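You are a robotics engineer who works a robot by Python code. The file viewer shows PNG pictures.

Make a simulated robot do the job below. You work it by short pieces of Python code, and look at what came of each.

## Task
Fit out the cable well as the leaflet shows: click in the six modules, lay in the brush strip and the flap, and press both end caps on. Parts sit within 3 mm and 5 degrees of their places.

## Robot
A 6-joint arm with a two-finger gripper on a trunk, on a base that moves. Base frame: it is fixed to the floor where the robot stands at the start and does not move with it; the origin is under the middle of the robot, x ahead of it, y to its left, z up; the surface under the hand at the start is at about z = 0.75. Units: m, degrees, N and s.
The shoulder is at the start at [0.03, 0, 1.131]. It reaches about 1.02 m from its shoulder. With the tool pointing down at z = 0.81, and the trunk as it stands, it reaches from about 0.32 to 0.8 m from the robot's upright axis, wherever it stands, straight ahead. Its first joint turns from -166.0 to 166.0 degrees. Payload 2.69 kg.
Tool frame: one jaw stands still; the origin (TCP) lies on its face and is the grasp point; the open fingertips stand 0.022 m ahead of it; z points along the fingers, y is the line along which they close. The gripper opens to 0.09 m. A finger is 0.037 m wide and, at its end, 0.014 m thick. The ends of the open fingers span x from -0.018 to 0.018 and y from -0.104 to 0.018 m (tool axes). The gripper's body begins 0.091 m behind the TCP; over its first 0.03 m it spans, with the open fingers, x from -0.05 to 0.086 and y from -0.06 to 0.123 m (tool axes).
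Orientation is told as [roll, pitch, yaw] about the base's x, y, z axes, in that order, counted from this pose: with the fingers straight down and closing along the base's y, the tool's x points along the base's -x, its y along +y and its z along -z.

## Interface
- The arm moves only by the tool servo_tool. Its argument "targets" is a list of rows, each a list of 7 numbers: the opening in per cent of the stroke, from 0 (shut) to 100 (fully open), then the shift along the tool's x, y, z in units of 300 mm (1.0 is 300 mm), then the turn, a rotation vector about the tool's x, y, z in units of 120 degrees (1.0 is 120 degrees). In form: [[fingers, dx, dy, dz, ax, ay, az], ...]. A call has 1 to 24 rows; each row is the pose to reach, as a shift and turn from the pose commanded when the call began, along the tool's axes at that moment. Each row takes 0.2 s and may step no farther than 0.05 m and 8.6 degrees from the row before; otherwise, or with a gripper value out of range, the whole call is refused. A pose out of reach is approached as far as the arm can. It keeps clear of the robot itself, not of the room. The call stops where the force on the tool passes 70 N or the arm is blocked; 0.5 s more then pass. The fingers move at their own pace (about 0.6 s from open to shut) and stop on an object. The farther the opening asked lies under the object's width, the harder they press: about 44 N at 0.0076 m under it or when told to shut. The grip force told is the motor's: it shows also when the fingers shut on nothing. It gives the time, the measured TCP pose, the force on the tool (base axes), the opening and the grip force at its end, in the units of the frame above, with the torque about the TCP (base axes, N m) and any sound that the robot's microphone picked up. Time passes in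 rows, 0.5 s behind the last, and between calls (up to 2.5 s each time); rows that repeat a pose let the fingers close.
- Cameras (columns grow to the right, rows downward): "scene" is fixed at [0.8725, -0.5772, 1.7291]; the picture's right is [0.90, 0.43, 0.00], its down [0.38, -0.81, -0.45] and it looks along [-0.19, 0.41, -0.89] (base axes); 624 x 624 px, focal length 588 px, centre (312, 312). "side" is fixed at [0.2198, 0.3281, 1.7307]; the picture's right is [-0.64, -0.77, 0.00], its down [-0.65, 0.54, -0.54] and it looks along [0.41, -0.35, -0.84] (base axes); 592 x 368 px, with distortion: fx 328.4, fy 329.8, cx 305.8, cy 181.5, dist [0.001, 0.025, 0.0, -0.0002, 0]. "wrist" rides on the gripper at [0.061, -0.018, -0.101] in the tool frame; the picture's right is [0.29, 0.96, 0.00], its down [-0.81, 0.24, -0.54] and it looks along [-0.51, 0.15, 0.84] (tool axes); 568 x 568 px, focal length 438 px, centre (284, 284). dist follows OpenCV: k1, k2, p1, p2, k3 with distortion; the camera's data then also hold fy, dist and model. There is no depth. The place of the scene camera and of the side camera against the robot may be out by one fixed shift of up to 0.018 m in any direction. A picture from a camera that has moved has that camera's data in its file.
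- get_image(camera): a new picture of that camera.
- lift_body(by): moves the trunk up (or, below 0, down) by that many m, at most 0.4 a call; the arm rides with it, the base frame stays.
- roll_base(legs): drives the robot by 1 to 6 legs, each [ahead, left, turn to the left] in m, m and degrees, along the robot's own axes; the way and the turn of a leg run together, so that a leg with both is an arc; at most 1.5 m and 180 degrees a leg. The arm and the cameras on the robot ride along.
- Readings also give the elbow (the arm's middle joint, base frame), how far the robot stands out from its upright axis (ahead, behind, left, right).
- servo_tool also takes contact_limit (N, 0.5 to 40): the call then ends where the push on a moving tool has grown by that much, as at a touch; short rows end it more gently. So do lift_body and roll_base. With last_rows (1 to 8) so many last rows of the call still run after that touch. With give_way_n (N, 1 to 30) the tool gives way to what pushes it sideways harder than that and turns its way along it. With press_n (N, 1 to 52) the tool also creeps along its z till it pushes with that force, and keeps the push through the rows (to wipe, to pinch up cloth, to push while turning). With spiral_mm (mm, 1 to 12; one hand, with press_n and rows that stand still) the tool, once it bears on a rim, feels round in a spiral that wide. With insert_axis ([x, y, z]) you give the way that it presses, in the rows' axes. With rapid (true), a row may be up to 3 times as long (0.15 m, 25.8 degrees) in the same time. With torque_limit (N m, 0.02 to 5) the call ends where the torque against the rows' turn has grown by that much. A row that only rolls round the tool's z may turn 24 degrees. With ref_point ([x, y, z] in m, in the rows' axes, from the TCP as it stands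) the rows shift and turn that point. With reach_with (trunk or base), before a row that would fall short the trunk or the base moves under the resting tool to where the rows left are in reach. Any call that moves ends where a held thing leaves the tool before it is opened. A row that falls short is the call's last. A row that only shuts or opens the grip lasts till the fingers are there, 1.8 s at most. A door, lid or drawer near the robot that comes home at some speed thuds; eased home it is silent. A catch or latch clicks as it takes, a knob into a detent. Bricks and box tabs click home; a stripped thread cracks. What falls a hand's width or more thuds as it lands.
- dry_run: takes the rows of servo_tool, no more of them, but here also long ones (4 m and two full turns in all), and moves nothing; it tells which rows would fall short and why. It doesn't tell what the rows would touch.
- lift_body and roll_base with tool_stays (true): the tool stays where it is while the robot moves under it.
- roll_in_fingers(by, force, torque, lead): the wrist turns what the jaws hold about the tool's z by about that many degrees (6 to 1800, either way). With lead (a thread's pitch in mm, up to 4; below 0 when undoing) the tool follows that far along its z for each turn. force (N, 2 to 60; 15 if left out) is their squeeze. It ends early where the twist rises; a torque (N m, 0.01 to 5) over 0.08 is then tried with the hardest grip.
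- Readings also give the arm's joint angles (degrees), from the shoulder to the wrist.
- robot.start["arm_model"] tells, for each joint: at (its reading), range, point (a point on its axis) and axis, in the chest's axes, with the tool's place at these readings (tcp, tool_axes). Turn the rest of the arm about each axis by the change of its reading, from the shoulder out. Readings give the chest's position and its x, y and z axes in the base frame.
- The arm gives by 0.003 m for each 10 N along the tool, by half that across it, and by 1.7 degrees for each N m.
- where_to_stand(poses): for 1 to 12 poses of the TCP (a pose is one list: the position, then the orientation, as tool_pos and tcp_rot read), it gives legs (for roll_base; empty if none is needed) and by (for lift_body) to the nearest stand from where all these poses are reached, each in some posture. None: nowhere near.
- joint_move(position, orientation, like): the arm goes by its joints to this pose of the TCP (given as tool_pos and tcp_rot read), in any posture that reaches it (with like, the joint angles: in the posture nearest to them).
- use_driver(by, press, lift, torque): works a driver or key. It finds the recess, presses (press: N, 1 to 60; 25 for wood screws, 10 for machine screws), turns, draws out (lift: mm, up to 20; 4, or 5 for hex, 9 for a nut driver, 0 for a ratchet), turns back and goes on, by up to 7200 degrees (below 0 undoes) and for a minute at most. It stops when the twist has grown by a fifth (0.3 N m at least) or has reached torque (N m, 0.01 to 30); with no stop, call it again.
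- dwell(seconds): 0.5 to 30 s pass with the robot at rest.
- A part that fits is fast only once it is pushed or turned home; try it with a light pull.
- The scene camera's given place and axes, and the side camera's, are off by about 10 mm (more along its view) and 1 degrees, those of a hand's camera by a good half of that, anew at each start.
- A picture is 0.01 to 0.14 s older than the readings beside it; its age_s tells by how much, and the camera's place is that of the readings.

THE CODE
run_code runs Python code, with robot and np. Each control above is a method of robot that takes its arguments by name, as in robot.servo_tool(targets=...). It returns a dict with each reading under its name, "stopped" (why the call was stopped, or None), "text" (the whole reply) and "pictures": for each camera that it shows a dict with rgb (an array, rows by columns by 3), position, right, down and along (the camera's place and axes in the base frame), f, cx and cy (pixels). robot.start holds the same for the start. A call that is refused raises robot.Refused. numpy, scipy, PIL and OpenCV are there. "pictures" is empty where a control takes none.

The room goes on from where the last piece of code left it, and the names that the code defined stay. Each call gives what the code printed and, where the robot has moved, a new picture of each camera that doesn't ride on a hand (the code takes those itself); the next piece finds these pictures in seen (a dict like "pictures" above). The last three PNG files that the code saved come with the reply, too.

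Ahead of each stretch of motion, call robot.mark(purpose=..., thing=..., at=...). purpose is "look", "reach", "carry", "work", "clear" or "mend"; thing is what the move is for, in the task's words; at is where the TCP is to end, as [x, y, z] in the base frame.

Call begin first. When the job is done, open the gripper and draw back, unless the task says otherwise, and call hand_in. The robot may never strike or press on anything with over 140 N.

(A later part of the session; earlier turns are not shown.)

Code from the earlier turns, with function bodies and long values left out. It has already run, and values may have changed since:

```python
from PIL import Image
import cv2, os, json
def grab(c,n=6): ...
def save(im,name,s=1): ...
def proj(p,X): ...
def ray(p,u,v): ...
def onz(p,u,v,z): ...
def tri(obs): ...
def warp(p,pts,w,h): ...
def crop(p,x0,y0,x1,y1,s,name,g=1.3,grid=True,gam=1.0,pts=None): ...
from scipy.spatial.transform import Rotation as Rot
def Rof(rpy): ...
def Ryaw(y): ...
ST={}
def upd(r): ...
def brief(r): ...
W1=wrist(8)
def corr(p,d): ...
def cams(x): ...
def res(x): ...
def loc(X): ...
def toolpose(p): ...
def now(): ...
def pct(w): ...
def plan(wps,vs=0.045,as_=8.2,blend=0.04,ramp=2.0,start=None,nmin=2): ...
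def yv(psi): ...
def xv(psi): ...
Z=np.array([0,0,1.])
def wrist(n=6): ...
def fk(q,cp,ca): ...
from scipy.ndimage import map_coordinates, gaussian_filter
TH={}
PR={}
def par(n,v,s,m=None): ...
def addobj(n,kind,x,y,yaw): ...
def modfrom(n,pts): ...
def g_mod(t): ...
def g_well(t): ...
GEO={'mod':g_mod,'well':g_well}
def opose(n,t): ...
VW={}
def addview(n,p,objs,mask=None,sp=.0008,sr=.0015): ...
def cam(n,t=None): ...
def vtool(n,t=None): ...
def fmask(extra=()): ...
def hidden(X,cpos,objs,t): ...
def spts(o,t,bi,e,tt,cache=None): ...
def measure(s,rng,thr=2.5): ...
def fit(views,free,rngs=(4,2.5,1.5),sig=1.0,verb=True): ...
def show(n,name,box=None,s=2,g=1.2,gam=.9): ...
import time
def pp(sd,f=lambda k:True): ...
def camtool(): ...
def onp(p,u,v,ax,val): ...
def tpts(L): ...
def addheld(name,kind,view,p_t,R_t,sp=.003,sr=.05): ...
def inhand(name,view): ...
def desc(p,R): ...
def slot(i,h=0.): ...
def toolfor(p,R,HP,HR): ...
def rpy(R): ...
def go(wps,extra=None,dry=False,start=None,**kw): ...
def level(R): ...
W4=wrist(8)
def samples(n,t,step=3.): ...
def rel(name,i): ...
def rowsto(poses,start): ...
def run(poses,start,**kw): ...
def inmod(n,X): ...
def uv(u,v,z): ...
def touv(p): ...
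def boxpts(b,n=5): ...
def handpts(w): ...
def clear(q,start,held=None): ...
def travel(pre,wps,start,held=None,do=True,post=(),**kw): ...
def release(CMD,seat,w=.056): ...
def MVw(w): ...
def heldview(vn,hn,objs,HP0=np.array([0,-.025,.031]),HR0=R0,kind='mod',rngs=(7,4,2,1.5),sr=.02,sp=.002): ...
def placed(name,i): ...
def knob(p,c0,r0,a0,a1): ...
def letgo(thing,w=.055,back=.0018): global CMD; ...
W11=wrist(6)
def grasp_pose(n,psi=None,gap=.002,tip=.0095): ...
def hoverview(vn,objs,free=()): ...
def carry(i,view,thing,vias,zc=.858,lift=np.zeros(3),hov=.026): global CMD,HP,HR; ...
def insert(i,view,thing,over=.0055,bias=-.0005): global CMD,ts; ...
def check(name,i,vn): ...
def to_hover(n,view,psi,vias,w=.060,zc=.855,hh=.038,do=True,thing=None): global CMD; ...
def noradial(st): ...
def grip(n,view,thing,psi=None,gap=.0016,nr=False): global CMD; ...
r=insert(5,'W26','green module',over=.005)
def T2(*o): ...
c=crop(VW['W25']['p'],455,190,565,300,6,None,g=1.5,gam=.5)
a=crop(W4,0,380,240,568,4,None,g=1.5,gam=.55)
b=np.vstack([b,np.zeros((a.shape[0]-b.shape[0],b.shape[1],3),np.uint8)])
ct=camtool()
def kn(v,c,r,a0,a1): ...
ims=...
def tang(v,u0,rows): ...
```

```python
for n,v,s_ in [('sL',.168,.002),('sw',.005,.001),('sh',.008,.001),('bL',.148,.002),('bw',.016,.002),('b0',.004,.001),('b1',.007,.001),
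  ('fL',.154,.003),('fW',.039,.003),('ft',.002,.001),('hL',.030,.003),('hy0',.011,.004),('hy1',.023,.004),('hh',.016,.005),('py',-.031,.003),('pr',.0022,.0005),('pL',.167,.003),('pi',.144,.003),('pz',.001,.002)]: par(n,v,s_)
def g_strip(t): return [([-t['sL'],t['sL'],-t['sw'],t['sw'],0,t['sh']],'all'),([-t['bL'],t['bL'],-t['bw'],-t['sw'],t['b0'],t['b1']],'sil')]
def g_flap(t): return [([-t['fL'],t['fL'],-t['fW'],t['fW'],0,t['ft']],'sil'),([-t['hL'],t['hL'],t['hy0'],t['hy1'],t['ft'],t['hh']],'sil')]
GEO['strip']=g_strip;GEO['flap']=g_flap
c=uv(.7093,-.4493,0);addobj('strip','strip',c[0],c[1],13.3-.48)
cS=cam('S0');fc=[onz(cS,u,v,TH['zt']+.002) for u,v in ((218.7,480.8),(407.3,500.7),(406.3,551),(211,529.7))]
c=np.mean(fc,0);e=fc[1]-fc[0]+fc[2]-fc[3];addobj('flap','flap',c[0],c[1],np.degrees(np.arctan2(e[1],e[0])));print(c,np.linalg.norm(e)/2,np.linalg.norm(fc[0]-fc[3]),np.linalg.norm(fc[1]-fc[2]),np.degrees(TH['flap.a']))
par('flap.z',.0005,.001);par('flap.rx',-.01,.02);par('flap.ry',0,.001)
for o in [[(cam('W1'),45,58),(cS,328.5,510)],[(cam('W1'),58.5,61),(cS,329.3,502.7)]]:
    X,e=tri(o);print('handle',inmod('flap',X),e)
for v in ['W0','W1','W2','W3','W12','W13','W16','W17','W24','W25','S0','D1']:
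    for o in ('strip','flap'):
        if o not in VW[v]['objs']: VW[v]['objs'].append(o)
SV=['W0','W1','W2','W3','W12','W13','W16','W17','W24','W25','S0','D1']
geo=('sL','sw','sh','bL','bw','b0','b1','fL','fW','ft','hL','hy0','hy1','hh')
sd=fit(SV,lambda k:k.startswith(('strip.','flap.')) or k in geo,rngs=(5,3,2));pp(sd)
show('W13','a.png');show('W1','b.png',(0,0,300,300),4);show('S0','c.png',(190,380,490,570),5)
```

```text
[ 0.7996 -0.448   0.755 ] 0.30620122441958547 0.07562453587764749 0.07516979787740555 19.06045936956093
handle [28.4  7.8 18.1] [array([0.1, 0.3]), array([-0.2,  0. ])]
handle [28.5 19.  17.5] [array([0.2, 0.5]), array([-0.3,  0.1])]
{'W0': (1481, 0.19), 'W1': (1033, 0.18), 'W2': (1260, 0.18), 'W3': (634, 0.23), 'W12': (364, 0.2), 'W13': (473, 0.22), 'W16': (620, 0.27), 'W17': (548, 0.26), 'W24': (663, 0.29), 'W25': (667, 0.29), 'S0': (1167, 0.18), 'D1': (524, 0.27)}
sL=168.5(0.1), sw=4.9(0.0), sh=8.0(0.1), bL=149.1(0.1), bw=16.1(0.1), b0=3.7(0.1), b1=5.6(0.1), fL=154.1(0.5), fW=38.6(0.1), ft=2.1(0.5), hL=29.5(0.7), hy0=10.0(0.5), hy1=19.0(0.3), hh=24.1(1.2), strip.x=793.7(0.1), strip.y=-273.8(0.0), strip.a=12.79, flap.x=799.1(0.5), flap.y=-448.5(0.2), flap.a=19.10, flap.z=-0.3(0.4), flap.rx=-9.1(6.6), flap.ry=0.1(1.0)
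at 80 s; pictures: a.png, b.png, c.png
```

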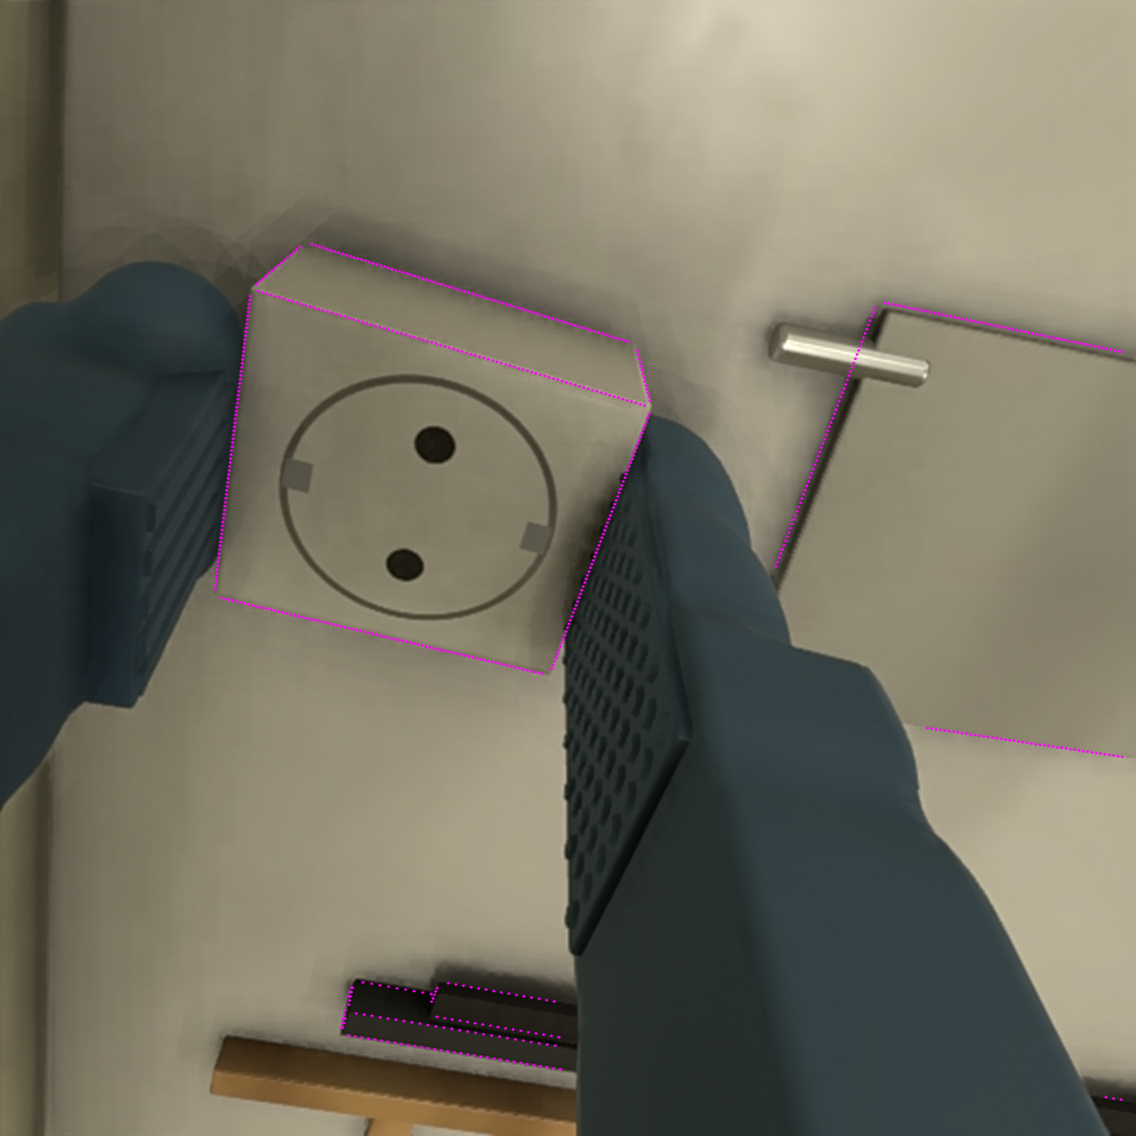

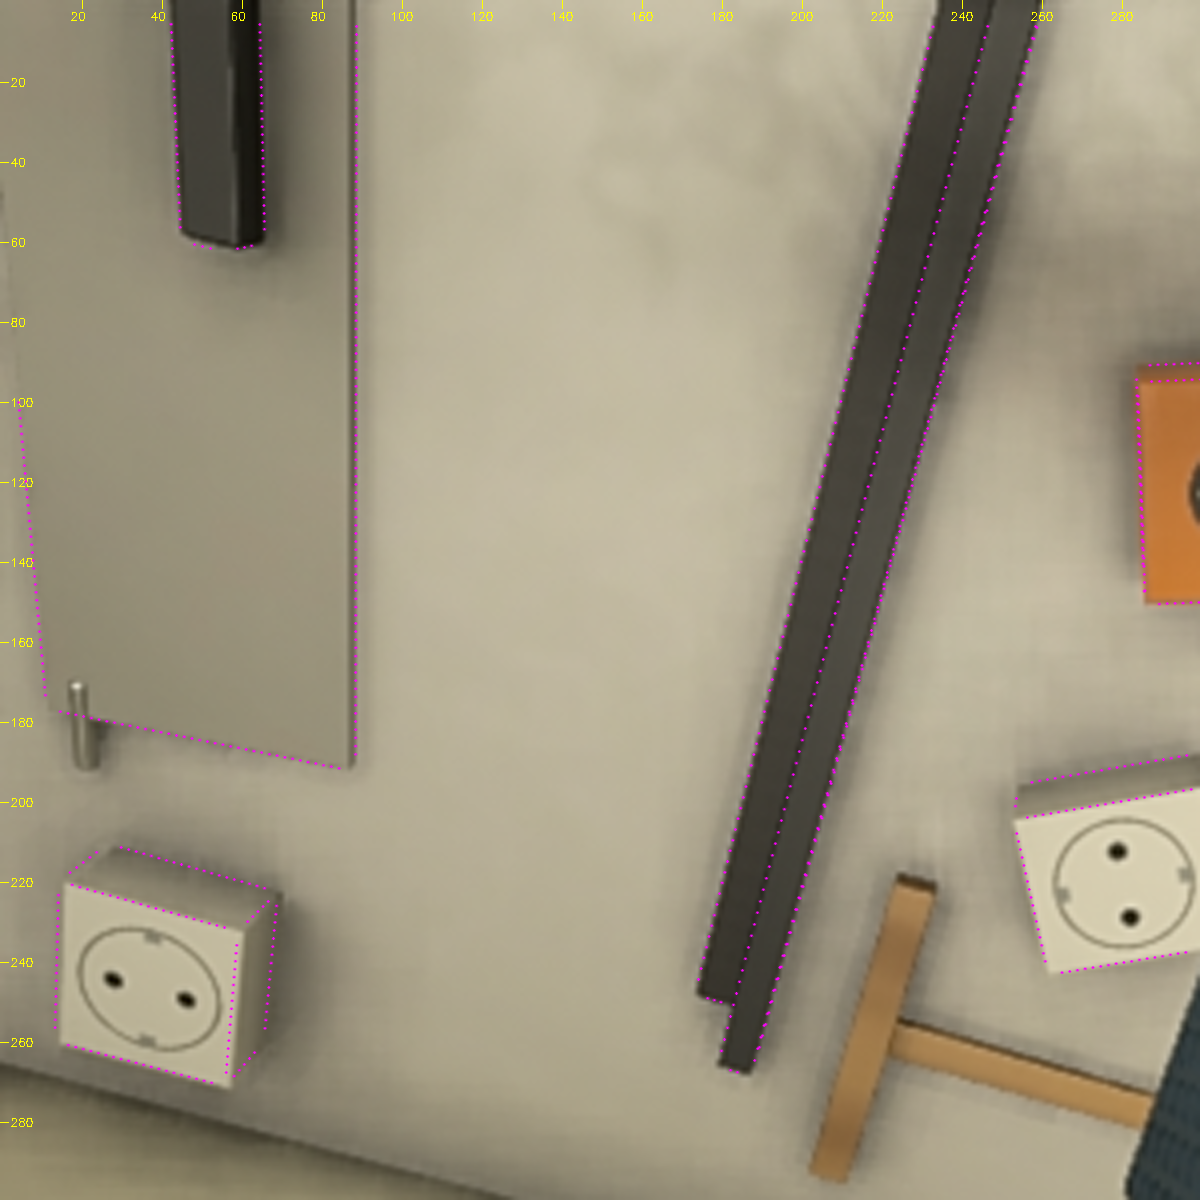

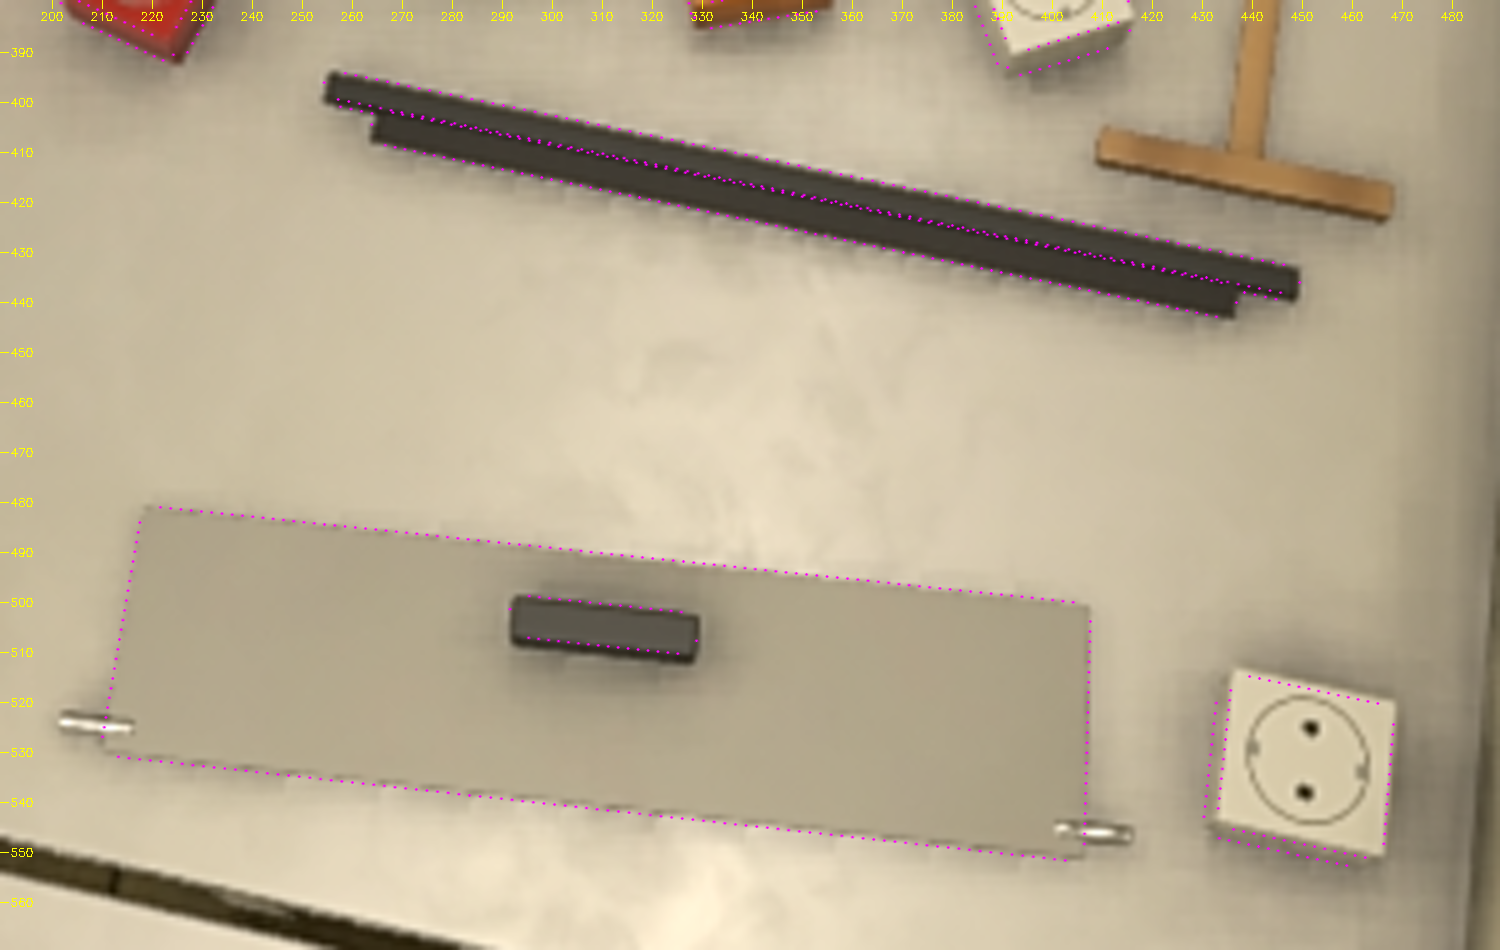

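```python
def g_flap(t): return [([-t['fL'],t['fL'],-t['fW'],t['fW'],0,t['ft']],'all'),([-t['hL'],t['hL'],t['hy0'],t['hy1'],t['ft'],t['hh']],'all')]
GEO['flap']=g_flap
for k,v in dict(hy0=.0075,hy1=.0195,hh=.018,hL=.029,fW=.038,fL=.153,b1=.0062).items(): TH[k]=v;PR[k]=(v,.002)
TH['flap.z']=0.0005;PR['white2.x']=(TH['white2.x'],.02);PR['white2.y']=(TH['white2.y'],.02)
t0=time.time();sd=fit(list(VW),lambda k:True,rngs=(3,2,1.5));print(time.time()-t0)
pp(sd,lambda k:not(k[0] in 'WhpSD' and '.' in k))
for v in VW:
    if v[0]=='W': print(v,[round(TH[f'{v}.d{i}']*1000,1) for i in range(6)],end='; ')
a=show('W27',None,(360,70,545,245),6,g=1.5,gam=.7);b=show('W10',None,(190,440,310,568),8,g=1.5,gam=.7)
h=min(a.shape[0],b.shape[0]);Image.fromarray(np.hstack([a[:h],b[:h]])).save('a.png')
a=show('W17',None,(90,350,200,460),6,g=1.5,gam=.5);b=show('W13',None,(160,460,270,568),6,g=1.5,gam=.5);c=show('W25',None,(455,190,565,300),6,g=1.5,gam=.5)
Image.fromarray(np.hstack([a[:648],b[:648],c[:648]])).save('b.png')
```

```text
{'W0': (1481, 0.21), 'W1': (1079, 0.19), 'W2': (1250, 0.14), 'S0': (1205, 0.2), 'D1': (549, 0.29), 'W3': (633, 0.2), 'W4': (836, 0.13), 'W5': (909, 0.1), 'W6': (383, 0.22), 'W7': (435, 0.2), 'W8': (898, 0.12), 'W9': (1038, 0.11), 'W10': (997, 0.11), 'W11': (558, 0.11), 'W12': (542, 0.11), 'W13': (546, 0.14), 'W14': (1108, 0.13), 'W15': (930, 0.1), 'W16': (623, 0.15), 'W17': (551, 0.16), 'W18': (1051, 0.11), 'W19': (836, 0.1), 'W20': (228, 0.11), 'W21': (287, 0.08), 'W22': (963, 0.13), 'W23': (787, 0.09), 'W24': (656, 0.2), 'W25': (666, 0.13), 'W26': (1318, 0.16), 'W27': (1140, 0.14)}
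21.280475854873657
Wc0=-5.7(0.2), Wc1=0.9(1.6), Wc2=1.4(2.5), Wc3=19.7(0.4), Wc4=14.7(0.6), Wc5=0.3(0.7), Sc0=4.3(3.5), Sc1=-6.7(2.5), Sc2=2.0(2.8), Sc3=9.2(1.9), Sc4=-10.6(3.2), Sc5=10.4(1.5), Dc0=-6.2(5.3), Dc1=10.8(4.9), Dc2=-4.9(4.1), Dc3=1.3(4.1), Dc4=6.3(4.8), Dc5=-0.9(2.7), zt=752.8(2.9), ma=22.6(0.0), mb=25.0(0.0), mh=26.1(0.1), orange.x=744.3(0.3), orange.y=-205.0(0.3), orange.a=124.34, green.x=647.7(0.2), green.y=-221.0(0.2), green.a=164.74, blue.x=759.4(0.2), blue.y=-101.4(0.3), blue.a=63.95, white1.x=842.1(0.3), white1.y=-175.6(0.3), white1.a=42.03, white2.x=1006.3(0.5), white2.y=-382.9(0.5), white2.a=103.29, red.x=556.0(0.3), red.y=-300.5(0.3), red.a=179.72, well.x=554.7(0.2), well.y=14.3(0.2), well.a=12.88, L=180.9(0.2), Wd=58.8(0.1), H=44.4(0.1), Hw=44.4(0.1), Li=154.9(0.1), Wi=55.0(0.1), hf=4.8(0.2), hr=12.3(0.2), pitch=49.0(0.0), rt=1.5(0.0), gx=25.4(0.0), gt=2.8(0.0), n0=-49.6(0.1), n1=-37.0(0.1), pk=16.5(0.0), f0=38.8(0.1), f1=47.5(0.1), nb=169.0(0.1), ny=149.9(0.1), lx0=-22.0(0.1), lx1=29.9(0.2), lh=35.7(0.1), nh=34.1(0.2), fh=34.3(0.3), bh=43.5(0.1), p0=161.1(0.1), p1=177.1(0.2), ph=34.0(5.0), sL=168.3(0.2), sw=4.9(0.0), sh=8.4(0.1), bL=148.7(0.2), bw=15.8(0.1), b0=3.8(0.1), b1=6.8(0.1), fL=153.3(0.6), fW=38.5(0.1), ft=0.1(0.1), hL=29.4(0.6), hy0=7.1(0.3), hy1=19.4(0.3), hh=18.1(0.7), py=-31.0(3.0), pr=2.2(0.5), pL=167.0(3.0), pi=144.0(3.0), pz=1.0(2.0), strip.x=793.7(0.3), strip.y=-274.1(0.3), strip.a=12.80, flap.x=798.4(0.6), flap.y=-448.5(0.4), flap.a=19.17, flap.z=1.3(0.3), flap.rx=-21.3(6.3), flap.ry=-0.2(1.0)
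W0 [0.6, -0.0, -0.4, -0.1, 0.5, -0.7]; W1 [-0.8, -0.8, -0.3, -0.3, 1.6, 0.4]; W2 [-0.1, 0.7, -0.4, 0.3, -0.6, -0.5]; W3 [-0.4, -0.5, -0.1, -0.1, 0.5, -1.3]; W4 [-0.1, -0.3, -0.8, 0.4, 0.4, 0.2]; W5 [0.5, 0.5, -0.4, 0.4, 1.0, -0.8]; W6 [1.1, -0.4, 0.6, -0.5, -0.5, -0.4]; W7 [0.8, 0.6, -0.1, -0.1, -0.2, -0.2]; W8 [-0.3, 0.6, -0.1, -0.2, 0.2, -0.1]; W9 [0.6, -0.6, 0.1, -1.0, 0.1, 0.7]; W10 [-0.1, 0.1, 0.6, -0.9, 0.7, -1.0]; W11 [-0.0, -0.5, 0.2, 1.9, -0.0, -0.4]; W12 [-0.3, 1.0, 1.4, 2.2, 1.1, 0.1]; W13 [0.3, -0.0, -0.3, 0.7, -0.3, 1.6]; W14 [0.6, 0.3, -0.2, 0.7, 0.4, 0.2]; W15 [-0.3, -0.3, 0.5, -0.1, -0.3, -0.6]; W16 [-1.0, 1.6, 1.1, -0.8, 0.0, 1.2]; W17 [0.4, 0.5, 0.5, -0.1, -0.3, 0.1]; W18 [-0.1, -0.1, -0.5, -2.5, -0.4, 1.1]; W19 [0.3, -0.2, -1.2, -0.6, -0.8, -0.5]; W20 [-0.1, -0.1, 0.7, -0.8, 0.3, -0.3]; W21 [0.1, 0.1, -0.1, 0.1, -0.1, 0.0]; W22 [-0.0, -0.7, -0.4, -0.5, -0.7, 0.7]; W23 [-0.2, 0.9, -0.2, 0.9, -0.2, 0.7]; W24 [1.3, -0.8, 0.7, -1.2, -1.2, -0.4]; W25 [0.9, -0.3, -0.2, -0.4, 0.5, -0.0]; W26 [-0.3, 0.5, -0.0, 0.3, 0.5, -0.5]; W27 [-0.3, 0.1, 0.1, 1.0, -0.1, 0.9];
at 80 s; pictures: b.png
```

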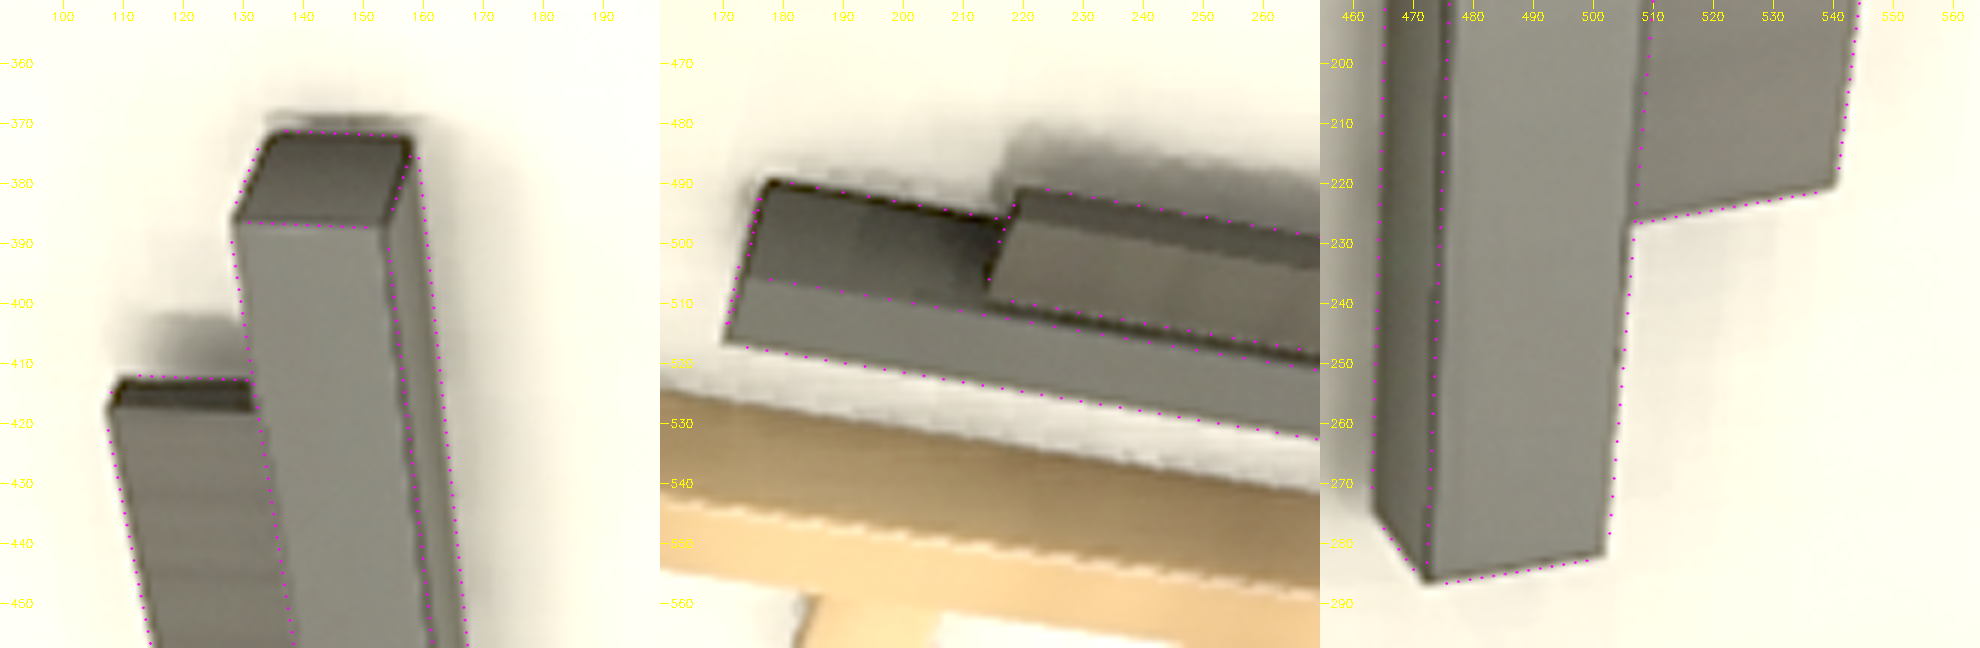

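```python
TILT=8.
def Rx(d): return Rot.from_euler('x',d,degrees=True).as_matrix()
TIPP=np.array([0,0,.0197])
def strip_grasp(hf_,gap=.0014,tilt=TILT):
    p,R=opose('strip',TH);Rt=Ryaw(np.degrees(TH['strip.a']))@Rx(-tilt)
    tip=p+R@np.array([0,TH['sw']+(.0082-hf_)*np.tan(np.radians(tilt))+gap,hf_]);return tip-Rt@TIPP,Rt
gs,Rs_=strip_grasp(.004);print(gs,rpy(Rs_))
st=vtool('W27');p0=st[0];G=ST['g'];h=gs+.028*Z
pre=[(np.r_[p0[:2],.803],st[1],G),(np.r_[p0[:2],.826],st[1],G)]
wps=[(np.r_[p0[:2],.855],None,G),(np.r_[h[:2],.845],Rs_,pct(.027)),(h,Rs_,None)]
travel(pre,wps,st,vs=.048,blend=.03,ramp=1.5,do=False)
```

```text
[ 0.7927 -0.27    0.7763] [ 8.   0.  12.8]
rows 16 clear leaflet/wall [0.111 0.189]
every row is in reach
at 80 s; pictures: scene, side
```

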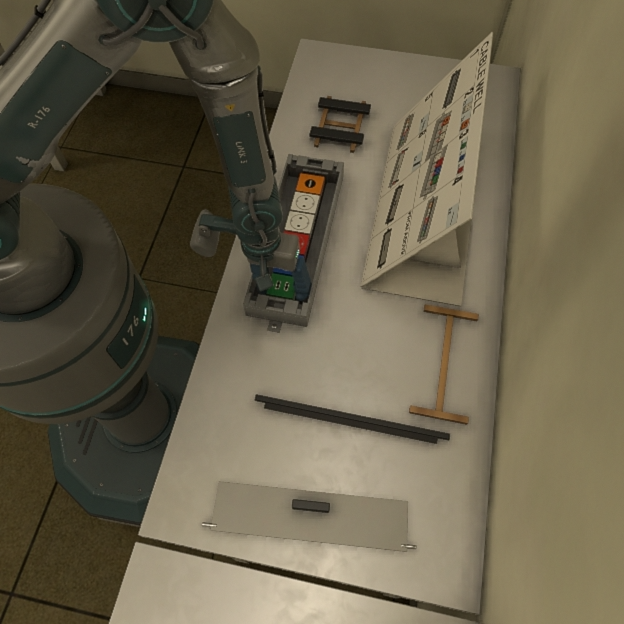

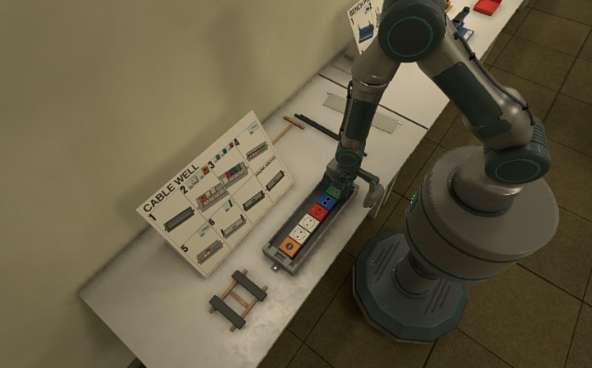

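```python
robot.mark(purpose='reach',thing='brush strip',at=gs.tolist())
r=travel(pre,wps,st,vs=.048,blend=.03,ramp=1.5);CMD=(h,Rs_);print(r['joint angles'])
W28=wrist(6);save(W28['rgb']*1.2,'a.png',2);print(W28['tp'],rpy(W28['tR']),h)
```

```text
rows 16 clear leaflet/wall [0.111 0.189]
t 85.1 p [0.7898, -0.2702, 0.8058] rot [7.8, 0.1, 12.6] F [0.2, -0.3, -0.2] T [0.0, -0.02, 0.01] w 0.0275 0.1 | stop: None ["joints allow a turn about the tool's z of: [190.0, -150.0]"]
[11.5, 49.9, 0.0, 104.1, 16.7, 28.2, -24.0]
[ 0.7916 -0.2702  0.8049] [ 7.86  0.17 12.58] [ 0.7927 -0.27    0.8043]
at 85 s; pictures: scene, side, a.png
```

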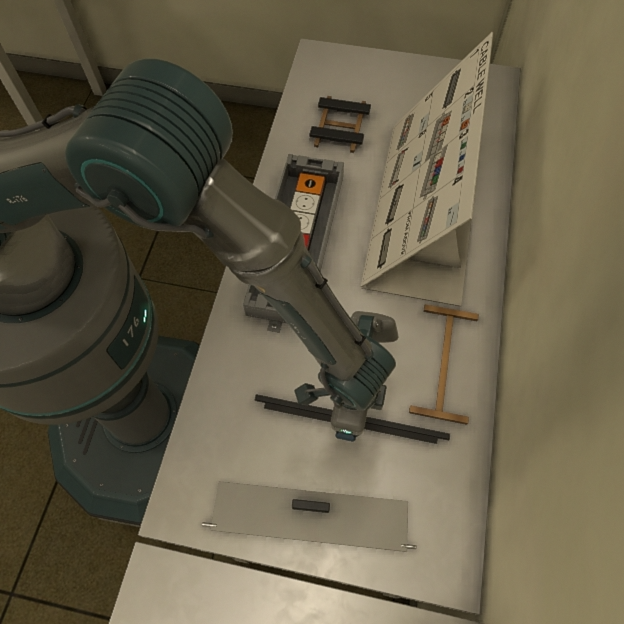

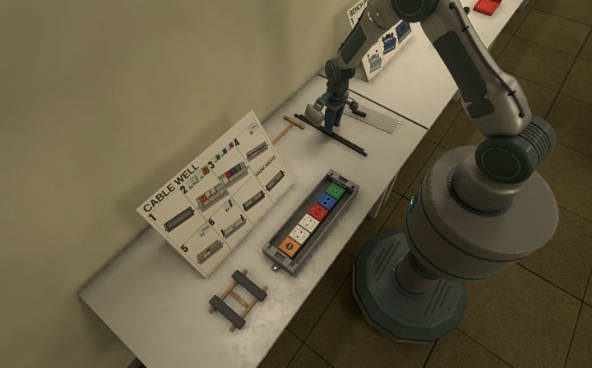

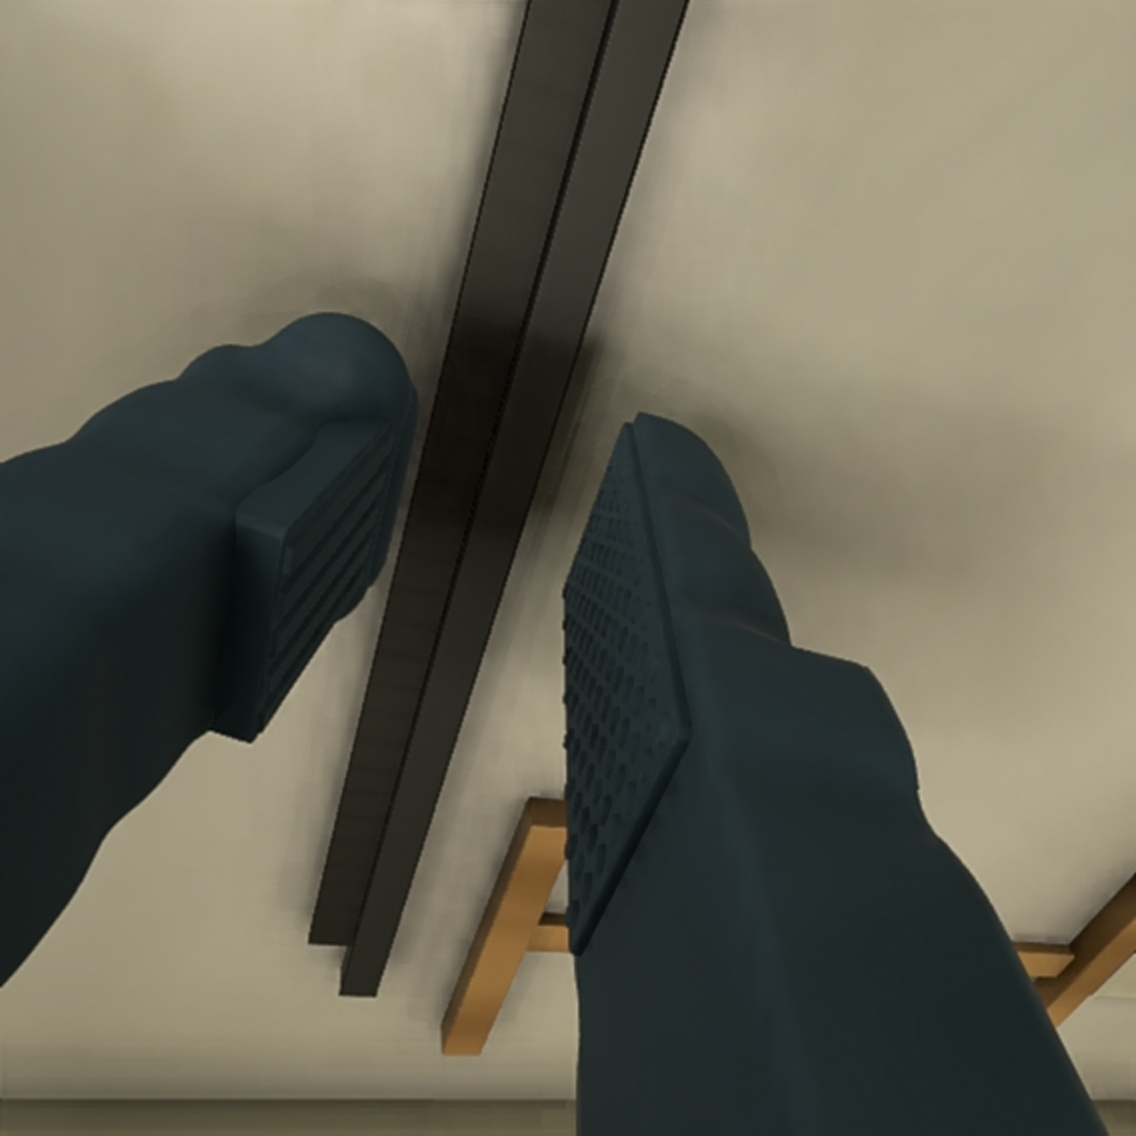

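```python
def automask(p):
    im=cv2.GaussianBlur(p['rgb'].astype(np.float32),(0,0),1.2);m=((im[...,2]-im[...,0]>2.5)&(im[...,1]-im[...,0]>2.5)&(im[...,1]>im[...,2]*.72)&(im[...,2]>im[...,1]*.9)).astype(np.uint8)
    m=cv2.morphologyEx(m,cv2.MORPH_CLOSE,np.ones((9,9),np.uint8));m=cv2.morphologyEx(m,cv2.MORPH_OPEN,np.ones((5,5),np.uint8))
    return np.maximum(cv2.dilate(m,np.ones((9,9),np.uint8)),fmask())
addview('W28',W28,['strip'],automask(W28),sp=.0008)
sd=fit(['W28'],lambda k:k.startswith('W28.'),rngs=(8,4,2,1.5));pp(sd);print(vtool('W28')[0],rpy(vtool('W28')[1]),gs)
im=show('W28',None);mk=cv2.resize(VW['W28']['mask'],None,fx=2,fy=2,interpolation=0);im[mk>0]=(im[mk>0]*.7+np.array([60,0,0])).astype(np.uint8);Image.fromarray(im).save('a.png')
knob(W28,np.array([167,193]),36,30,130)
# test the carry as well
def strip_seat(h):
    p,R=opose('well',TH);return p+R@np.array([-.0433,0,TH['nh']+h]),R@Rot.from_euler('z',90,degrees=True).as_matrix()
p,R=opose('strip',TH);HPs=Rs_.T@(p-gs);HRs=Rs_.T@R
t1,R1=toolfor(*strip_seat(.018),HPs,HRs);print(t1,rpy(R1))
heldS=boxpts([-.169,.169,-.016,.005,0,.008],9)@HRs.T+HPs
wpsS=lambda p0,t1,R1:[(np.r_[p0[:2],.84],None,None),(uv(.565,-.36,.85),Ryaw(50)@Rx(-TILT),None),(np.r_[t1[:2],.86],R1,None),(t1,R1,None)]
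rows,q=plan(wpsS(gs,t1,R1),start=(gs,Rs_),vs=.04,as_=7.5);print(len(rows),clear(q,(gs,Rs_),heldS))
print(robot.dry_run(targets=rowsto([(gs,Rs_,30)]+[(x[:3],Rs_@Rot.from_rotvec(x[3:6]).as_matrix(),20) for x in q]+[(t1-.016*Z,R1,20)],vtool('W28')))['text'])
```

```text
{'W28': (254, 0.41)}
W28.d0=0.0(0.5), W28.d1=0.8(0.2), W28.d2=-1.0(0.3), W28.d3=0.2(1.5), W28.d4=0.0(1.4), W28.d5=-1.7(0.6)
[ 0.7916 -0.2693  0.8039] [ 7.88  0.17 12.49] [ 0.7927 -0.27    0.7763]
0.0275 25 2.9636270708748545e-05 [(array([ 27.5, -33.7, -27.9]), np.float64(6.2)), (array([ 16.9, -37.4,  -2.6]), np.float64(8.4))]
[0.5084 0.0037 0.8283] [  8.     0.   102.88]
16 [0.04  0.071]
every row is in reach
at 85 s; pictures: scene, side, a.png
```

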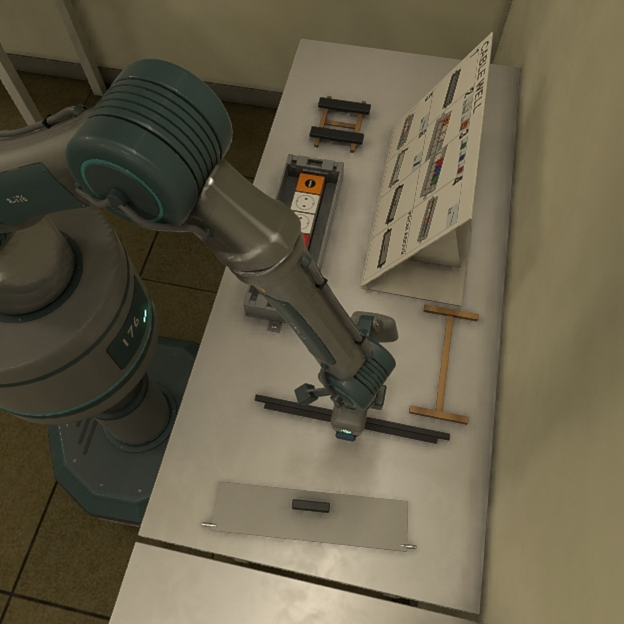

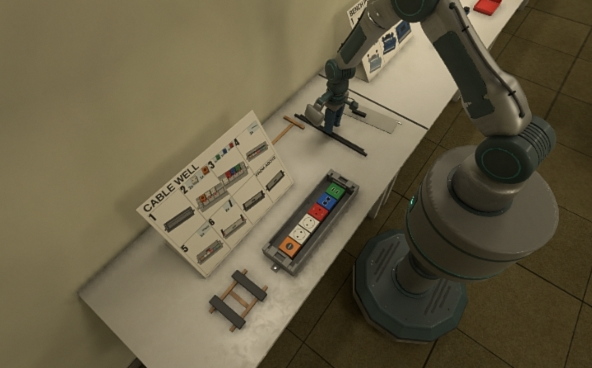

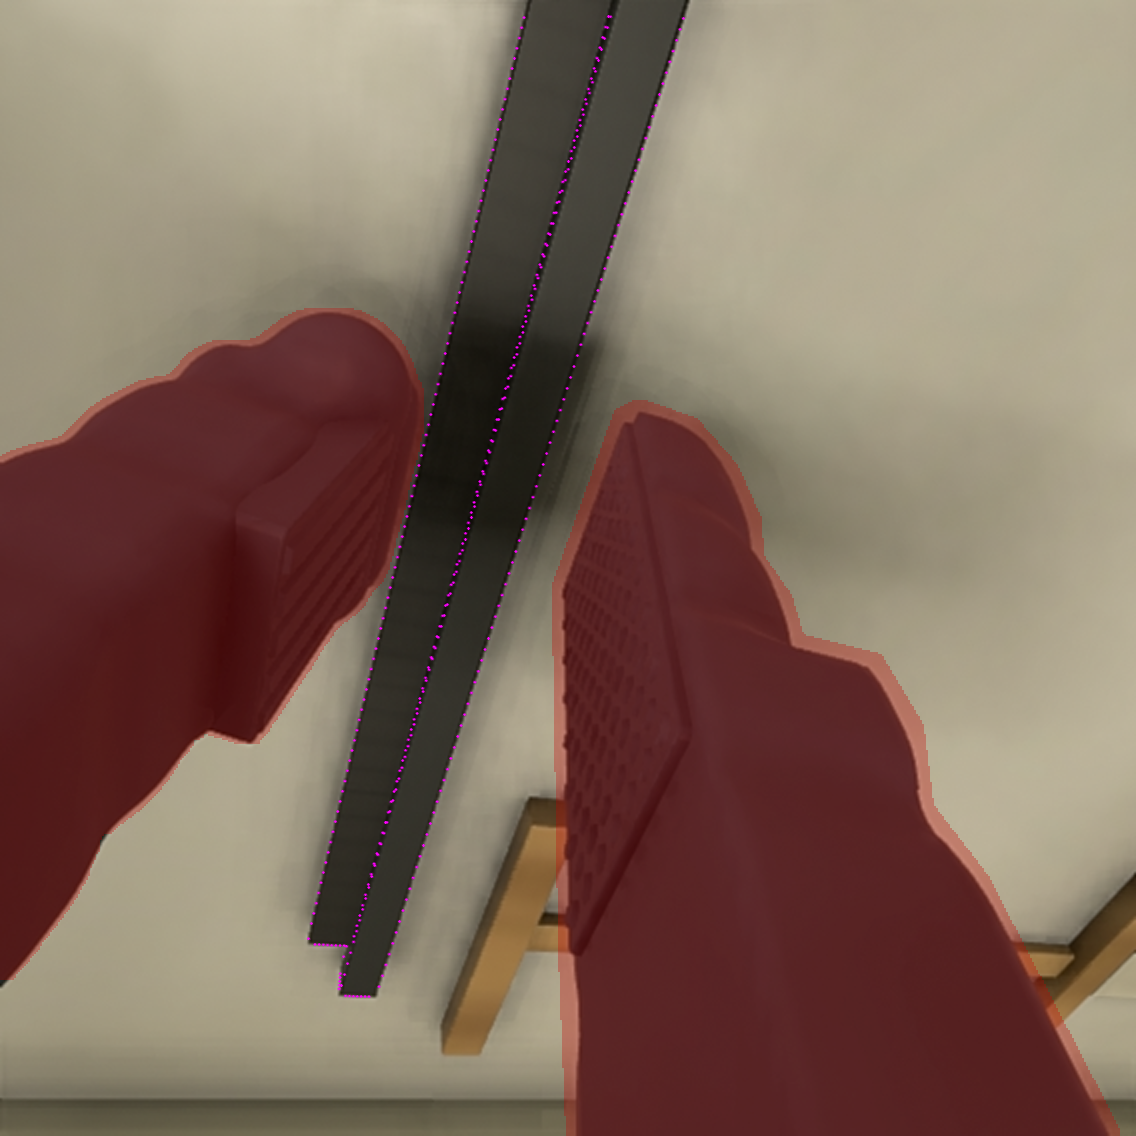

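```python
st=vtool('W28');G=ST['g']
r=run([(gs+d*Z,Rs_,G) for d in (.020,.012,.006,.003,.0015,0,-.0015,-.003,-.0045)],st,contact_limit=3)
W29=wrist(6);addview('W29',W29,['strip'],automask(W29),sp=.0008)
sd=fit(['W29'],lambda k:k.startswith('W29.'),rngs=(8,4,2,1.5));pp(sd);tp,tR=vtool('W29');print(tp,rpy(tR),'fixed tip in strip frame',inmod('strip',tp+tR@TIPP))
print('F tool',tR.T@np.array(r['wrist_force']),'T tool',tR.T@np.array(r['torque']))
show('W29','a.png')
```

```text
t 87.4 p [0.7919, -0.2715, 0.7731] rot [8.0, -0.2, 13.1] F [-0.3, -0.2, 0.1] T [-0.02, 0.01, 0.05] w 0.0275 0.1 | stop: None ["joints allow a turn about the tool's z of: [200.0, -140.0]"]
{'W29': (241, 0.47)}
W29.d0=-0.5(0.6), W29.d1=1.4(0.2), W29.d2=1.0(0.3), W29.d3=0.1(1.5), W29.d4=0.2(1.3), W29.d5=0.4(0.6)
[ 0.7918 -0.2708  0.7719] [ 8.02 -0.16 13.07] fixed tip in strip frame [-1.   6.4 -0.4]
F tool [ 0.3372 -0.1116 -0.1177] T tool [ 0.0171  0.0211 -0.0476]
at 87 s; pictures: scene, side, a.png
```

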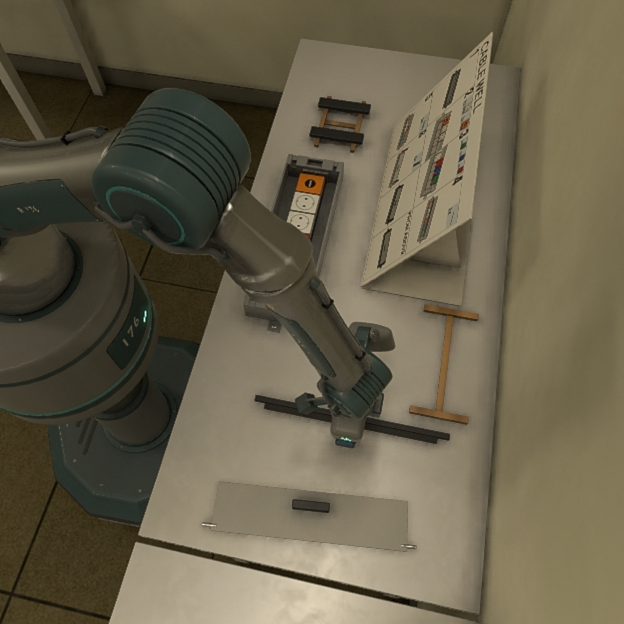

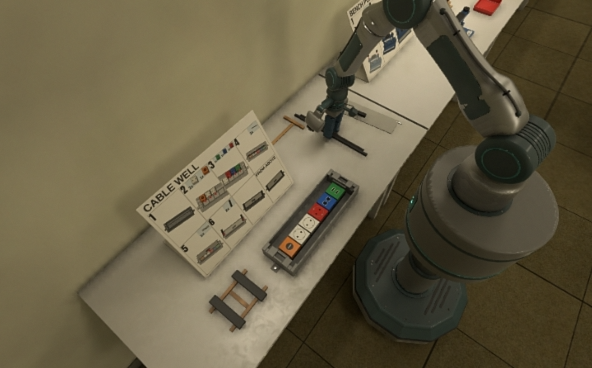

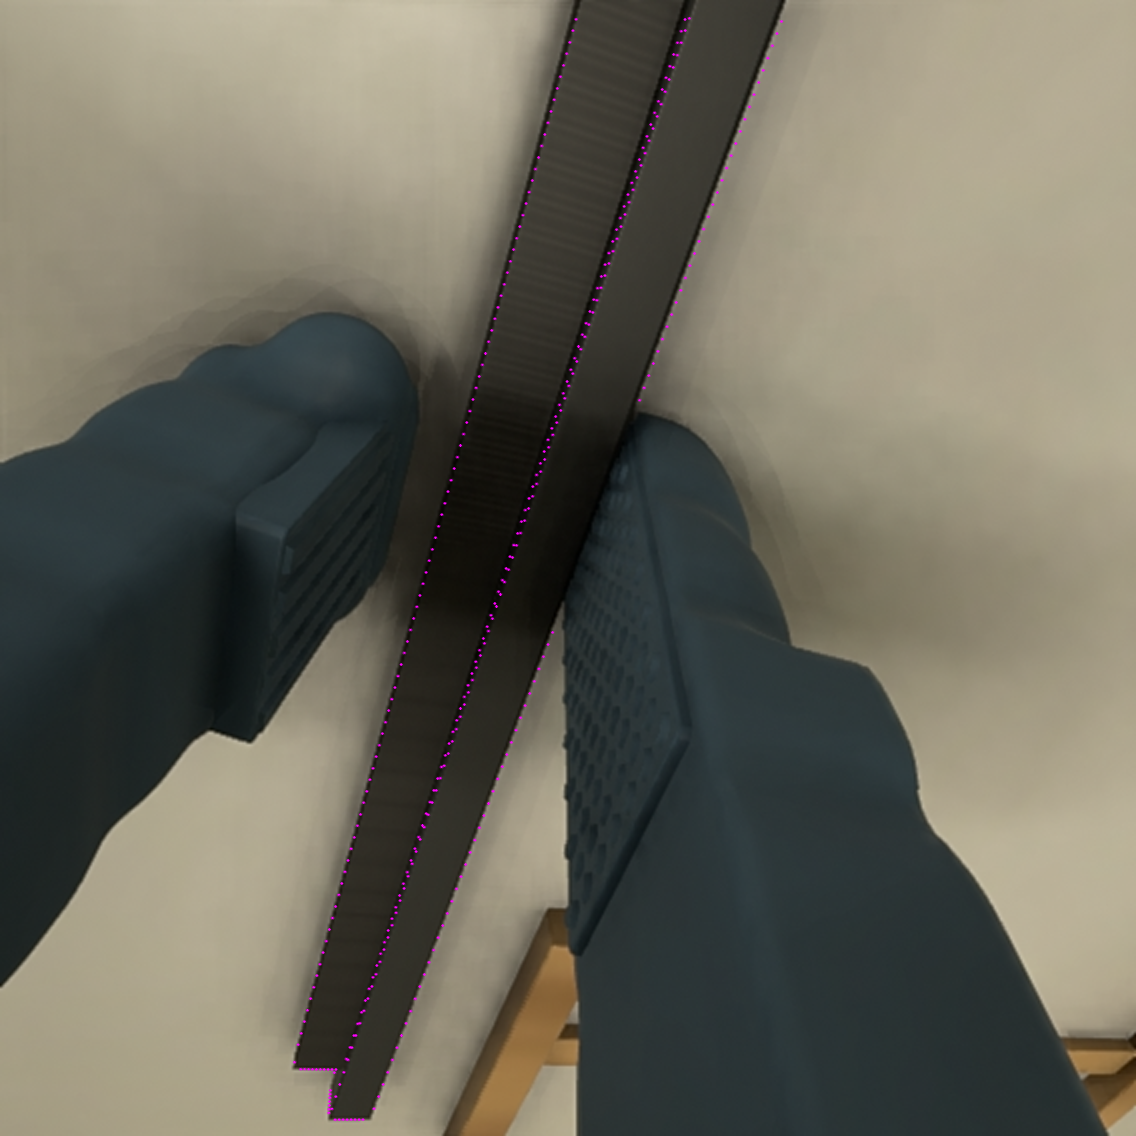

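```python
ct=camtool();print(ct['position'])
def tang(v,us,rows):
    p=VW[v]['p'];im=gaussian_filter(np.sqrt(p['rgb'][...,0]),.6);o=[]
    for y,u0 in zip(rows,us):
        uu=np.arange(u0-5,u0+5,.1);vv=map_coordinates(im,[np.full_like(uu,y),uu],order=1);u=uu[np.argmax(vv[10:]-vv[:-10])+5];d=ray(ct,u,y);o.append(np.degrees(np.arctan2(-d[1],d[2])))
    print(v,p['w'],np.round(o,2));return p['w'],np.radians(np.median(o))
rows=[215,230,245,260,270]
Tg=[tang('W29',np.interp(rows,[205,280],[208,191]),rows),tang('W16',[80,79,78,77,76],[180,200,220,240,250]),tang('W12',[91,89,88,86,85],[180,200,220,240,250]),tang('W2',[39,39,38,38],[170,200,220,240]),tang('W15',[102,100,98,96],[190,210,230,250]),tang('W24',[77,76,75,74],[180,200,220,240])]
cy,cz=ct['position'][1:]
for r_ in (.007,.009):
  for dy in (0,.0005,.001,.0015,.002):
    print(r_,dy,[round((cz+((cy+dy+w+r_)*np.cos(th)-r_)/np.sin(th))*1000,1) for w,th in Tg])
# corner of the moving pad block
for v,u,w_ in [('W11',229.5,311),('W29',142,265.5),('W13',72.5,246),('W15',50.5,241.5),('W16',33.5,236)]:
    d=ray(ct,u,w_);print(v,VW[v]['p']['w'],d/-d[0])
for v,c,r_,a0,a1 in [('W11',[279,233],34,40,130),('W29',[167,193],36,30,130),('W13',[78,166],36,35,130),('W15',[50,163],39,35,130),('W16',[28,160],42,30,120),('W2',[0,153],38,20,80)]:
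    import io,contextlib
    with contextlib.redirect_stdout(io.StringIO()): pts=knob(VW[v]['p'],np.array(c),r_,a0,a1)
    D=np.array([ray(ct,*q) for q in pts]);n=np.linalg.lstsq(D,np.ones(len(D)),rcond=None)[0];ca=1/np.linalg.norm(n);n*=ca
    print(v,VW[v]['p']['w'],n/-n[0],np.sqrt(1-ca*ca)/-n[0])
```

```text
[ 0.0579 -0.0229 -0.1003]
W29 0.0275 [2.44 2.37 2.44 2.37 2.32]
W16 0.0594 [18.93 18.88 18.83 18.9  18.93]
W12 0.0572 [17.67 17.71 17.75 17.66 17.68]
W2 0.0686 [23.46 23.5  23.45 23.52]
W15 0.0543 [16.52 16.52 16.41 16.42]
W24 0.0604 [19.27 19.23 19.3  18.77]
0.007 0 [np.float64(11.4), np.float64(5.3), np.float64(6.3), np.float64(3.6), np.float64(5.1), np.float64(6.0)]
0.007 0.0005 [np.float64(23.5), np.float64(6.7), np.float64(7.9), np.float64(4.7), np.float64(6.7), np.float64(7.5)]
0.007 0.001 [np.float64(35.5), np.float64(8.2), np.float64(9.5), np.float64(5.9), np.float64(8.4), np.float64(8.9)]
0.007 0.0015 [np.float64(47.6), np.float64(9.7), np.float64(11.0), np.float64(7.0), np.float64(10.1), np.float64(10.3)]
0.007 0.002 [np.float64(59.7), np.float64(11.1), np.float64(12.6), np.float64(8.2), np.float64(11.8), np.float64(11.8)]
0.009 0 [np.float64(11.4), np.float64(5.0), np.float64(6.0), np.float64(3.2), np.float64(4.8), np.float64(5.7)]
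0.009 0.0005 [np.float64(23.4), np.float64(6.4), np.float64(7.6), np.float64(4.3), np.float64(6.5), np.float64(7.1)]
0.009 0.001 [np.float64(35.5), np.float64(7.9), np.float64(9.1), np.float64(5.5), np.float64(8.1), np.float64(8.6)]
0.009 0.0015 [np.float64(47.6), np.float64(9.3), np.float64(10.7), np.float64(6.6), np.float64(9.8), np.float64(10.0)]
0.009 0.002 [np.float64(59.6), np.float64(10.8), np.float64(12.3), np.float64(7.8), np.float64(11.5), np.float64(11.4)]
W11 0.0 [-1.      0.1063  1.4119]
W29 0.0275 [-1.     -0.2778  1.5795]
W13 0.0484 [-1.     -0.5595  1.5946]
W15 0.0543 [-1.     -0.6413  1.5871]
W16 0.0594 [-1.     -0.7099  1.596 ]
W11 0.0 [-1.      0.3005  2.2263] 0.1926138229736044
W29 0.0275 [-1.     -0.3459  2.3765] 0.20611583730542382
W13 0.0484 [-1.     -0.8139  2.3695] 0.20539489919751197
W15 0.0543 [-1.     -0.9447  2.3708] 0.19615534719392516
W16 0.0594 [-1.     -1.0465  2.317 ] 0.20803181528397094
W2 0.0686 [-1.     -1.2332  2.2238] 0.22183063557547605
at 87 s; pictures: none, as the robot has not moved
```

```python
TILT=12.;TIPP=np.array([0,0,.0194])
gs,Rs_=strip_grasp(.0025,gap=.0008,tilt=TILT);st=vtool('W29');print(gs,st[0])
robot.mark(purpose='reach',thing='brush strip',at=gs.tolist())
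r=run([(gs,Rs_,pct(.0235)),(gs,Rs_,pct(.016))],st);CMD=(gs,Rs_)
def heldv(vn,hn,objs,HP0,HR0,kind,rngs=(7,4,2,1.5),sr=.02,sp=.002,pre=None):
    p=wrist(6);addview(vn,p,[hn]+objs,automask(p),sp=.0008);addheld(hn,kind,vn,HP0,HR0,sr=sr,sp=sp)
    sd=fit([vn],lambda k:k.startswith((hn+'.',vn+'.')),rngs=rngs);hp,hr=inhand(hn,vn);print('in hand',desc(hp,hr),'tool',vtool(vn)[0],rpy(vtool(vn)[1]));pp(sd)
    return hp,hr
p,R=opose('strip',TH);HPs=Rs_.T@(p+.0008*R[:,1]-gs);HRs=Rs_.T@R;print('expect',desc(HPs,HRs))
HP,HR=heldv('W30','h30',[],HPs,HRs,'strip');show('W30','a.png')
```

```text
[ 0.793  -0.2713  0.7742] [ 0.7918 -0.2708  0.7719]
t 88.3 p [0.7929, -0.2729, 0.7744] rot [12.1, 0.3, 12.9] F [1.3, 0.4, 0.3] T [0.0, 0.0, 0.02] w 0.016 0.1 | stop: None ["joints allow a turn about the tool's z of: [200.0, -140.0]"]
expect (array([-0.  , -6.53, 20.57]), array([-12.,  -0.,  -0.]))
{'W30': (221, 0.26)}
in hand (array([ 1.02, -7.84, 21.41]), array([-10.99,  -0.61,   0.01])) tool [ 0.7931 -0.2718  0.7734] [12.02  0.36 12.88]
W30.d0=0.1(0.8), W30.d1=0.2(0.7), W30.d2=0.1(0.7), W30.d3=-0.1(1.5), W30.d4=0.0(1.5), W30.d5=0.0(1.5), h30.x=792.7(1.4), h30.y=-275.2(0.8), h30.z=-1.9(0.8), h30.a=12.82, h30.rx=18.0(14.3), h30.ry=-4.2(5.4)
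at 89 s; pictures: scene, side, a.png
```

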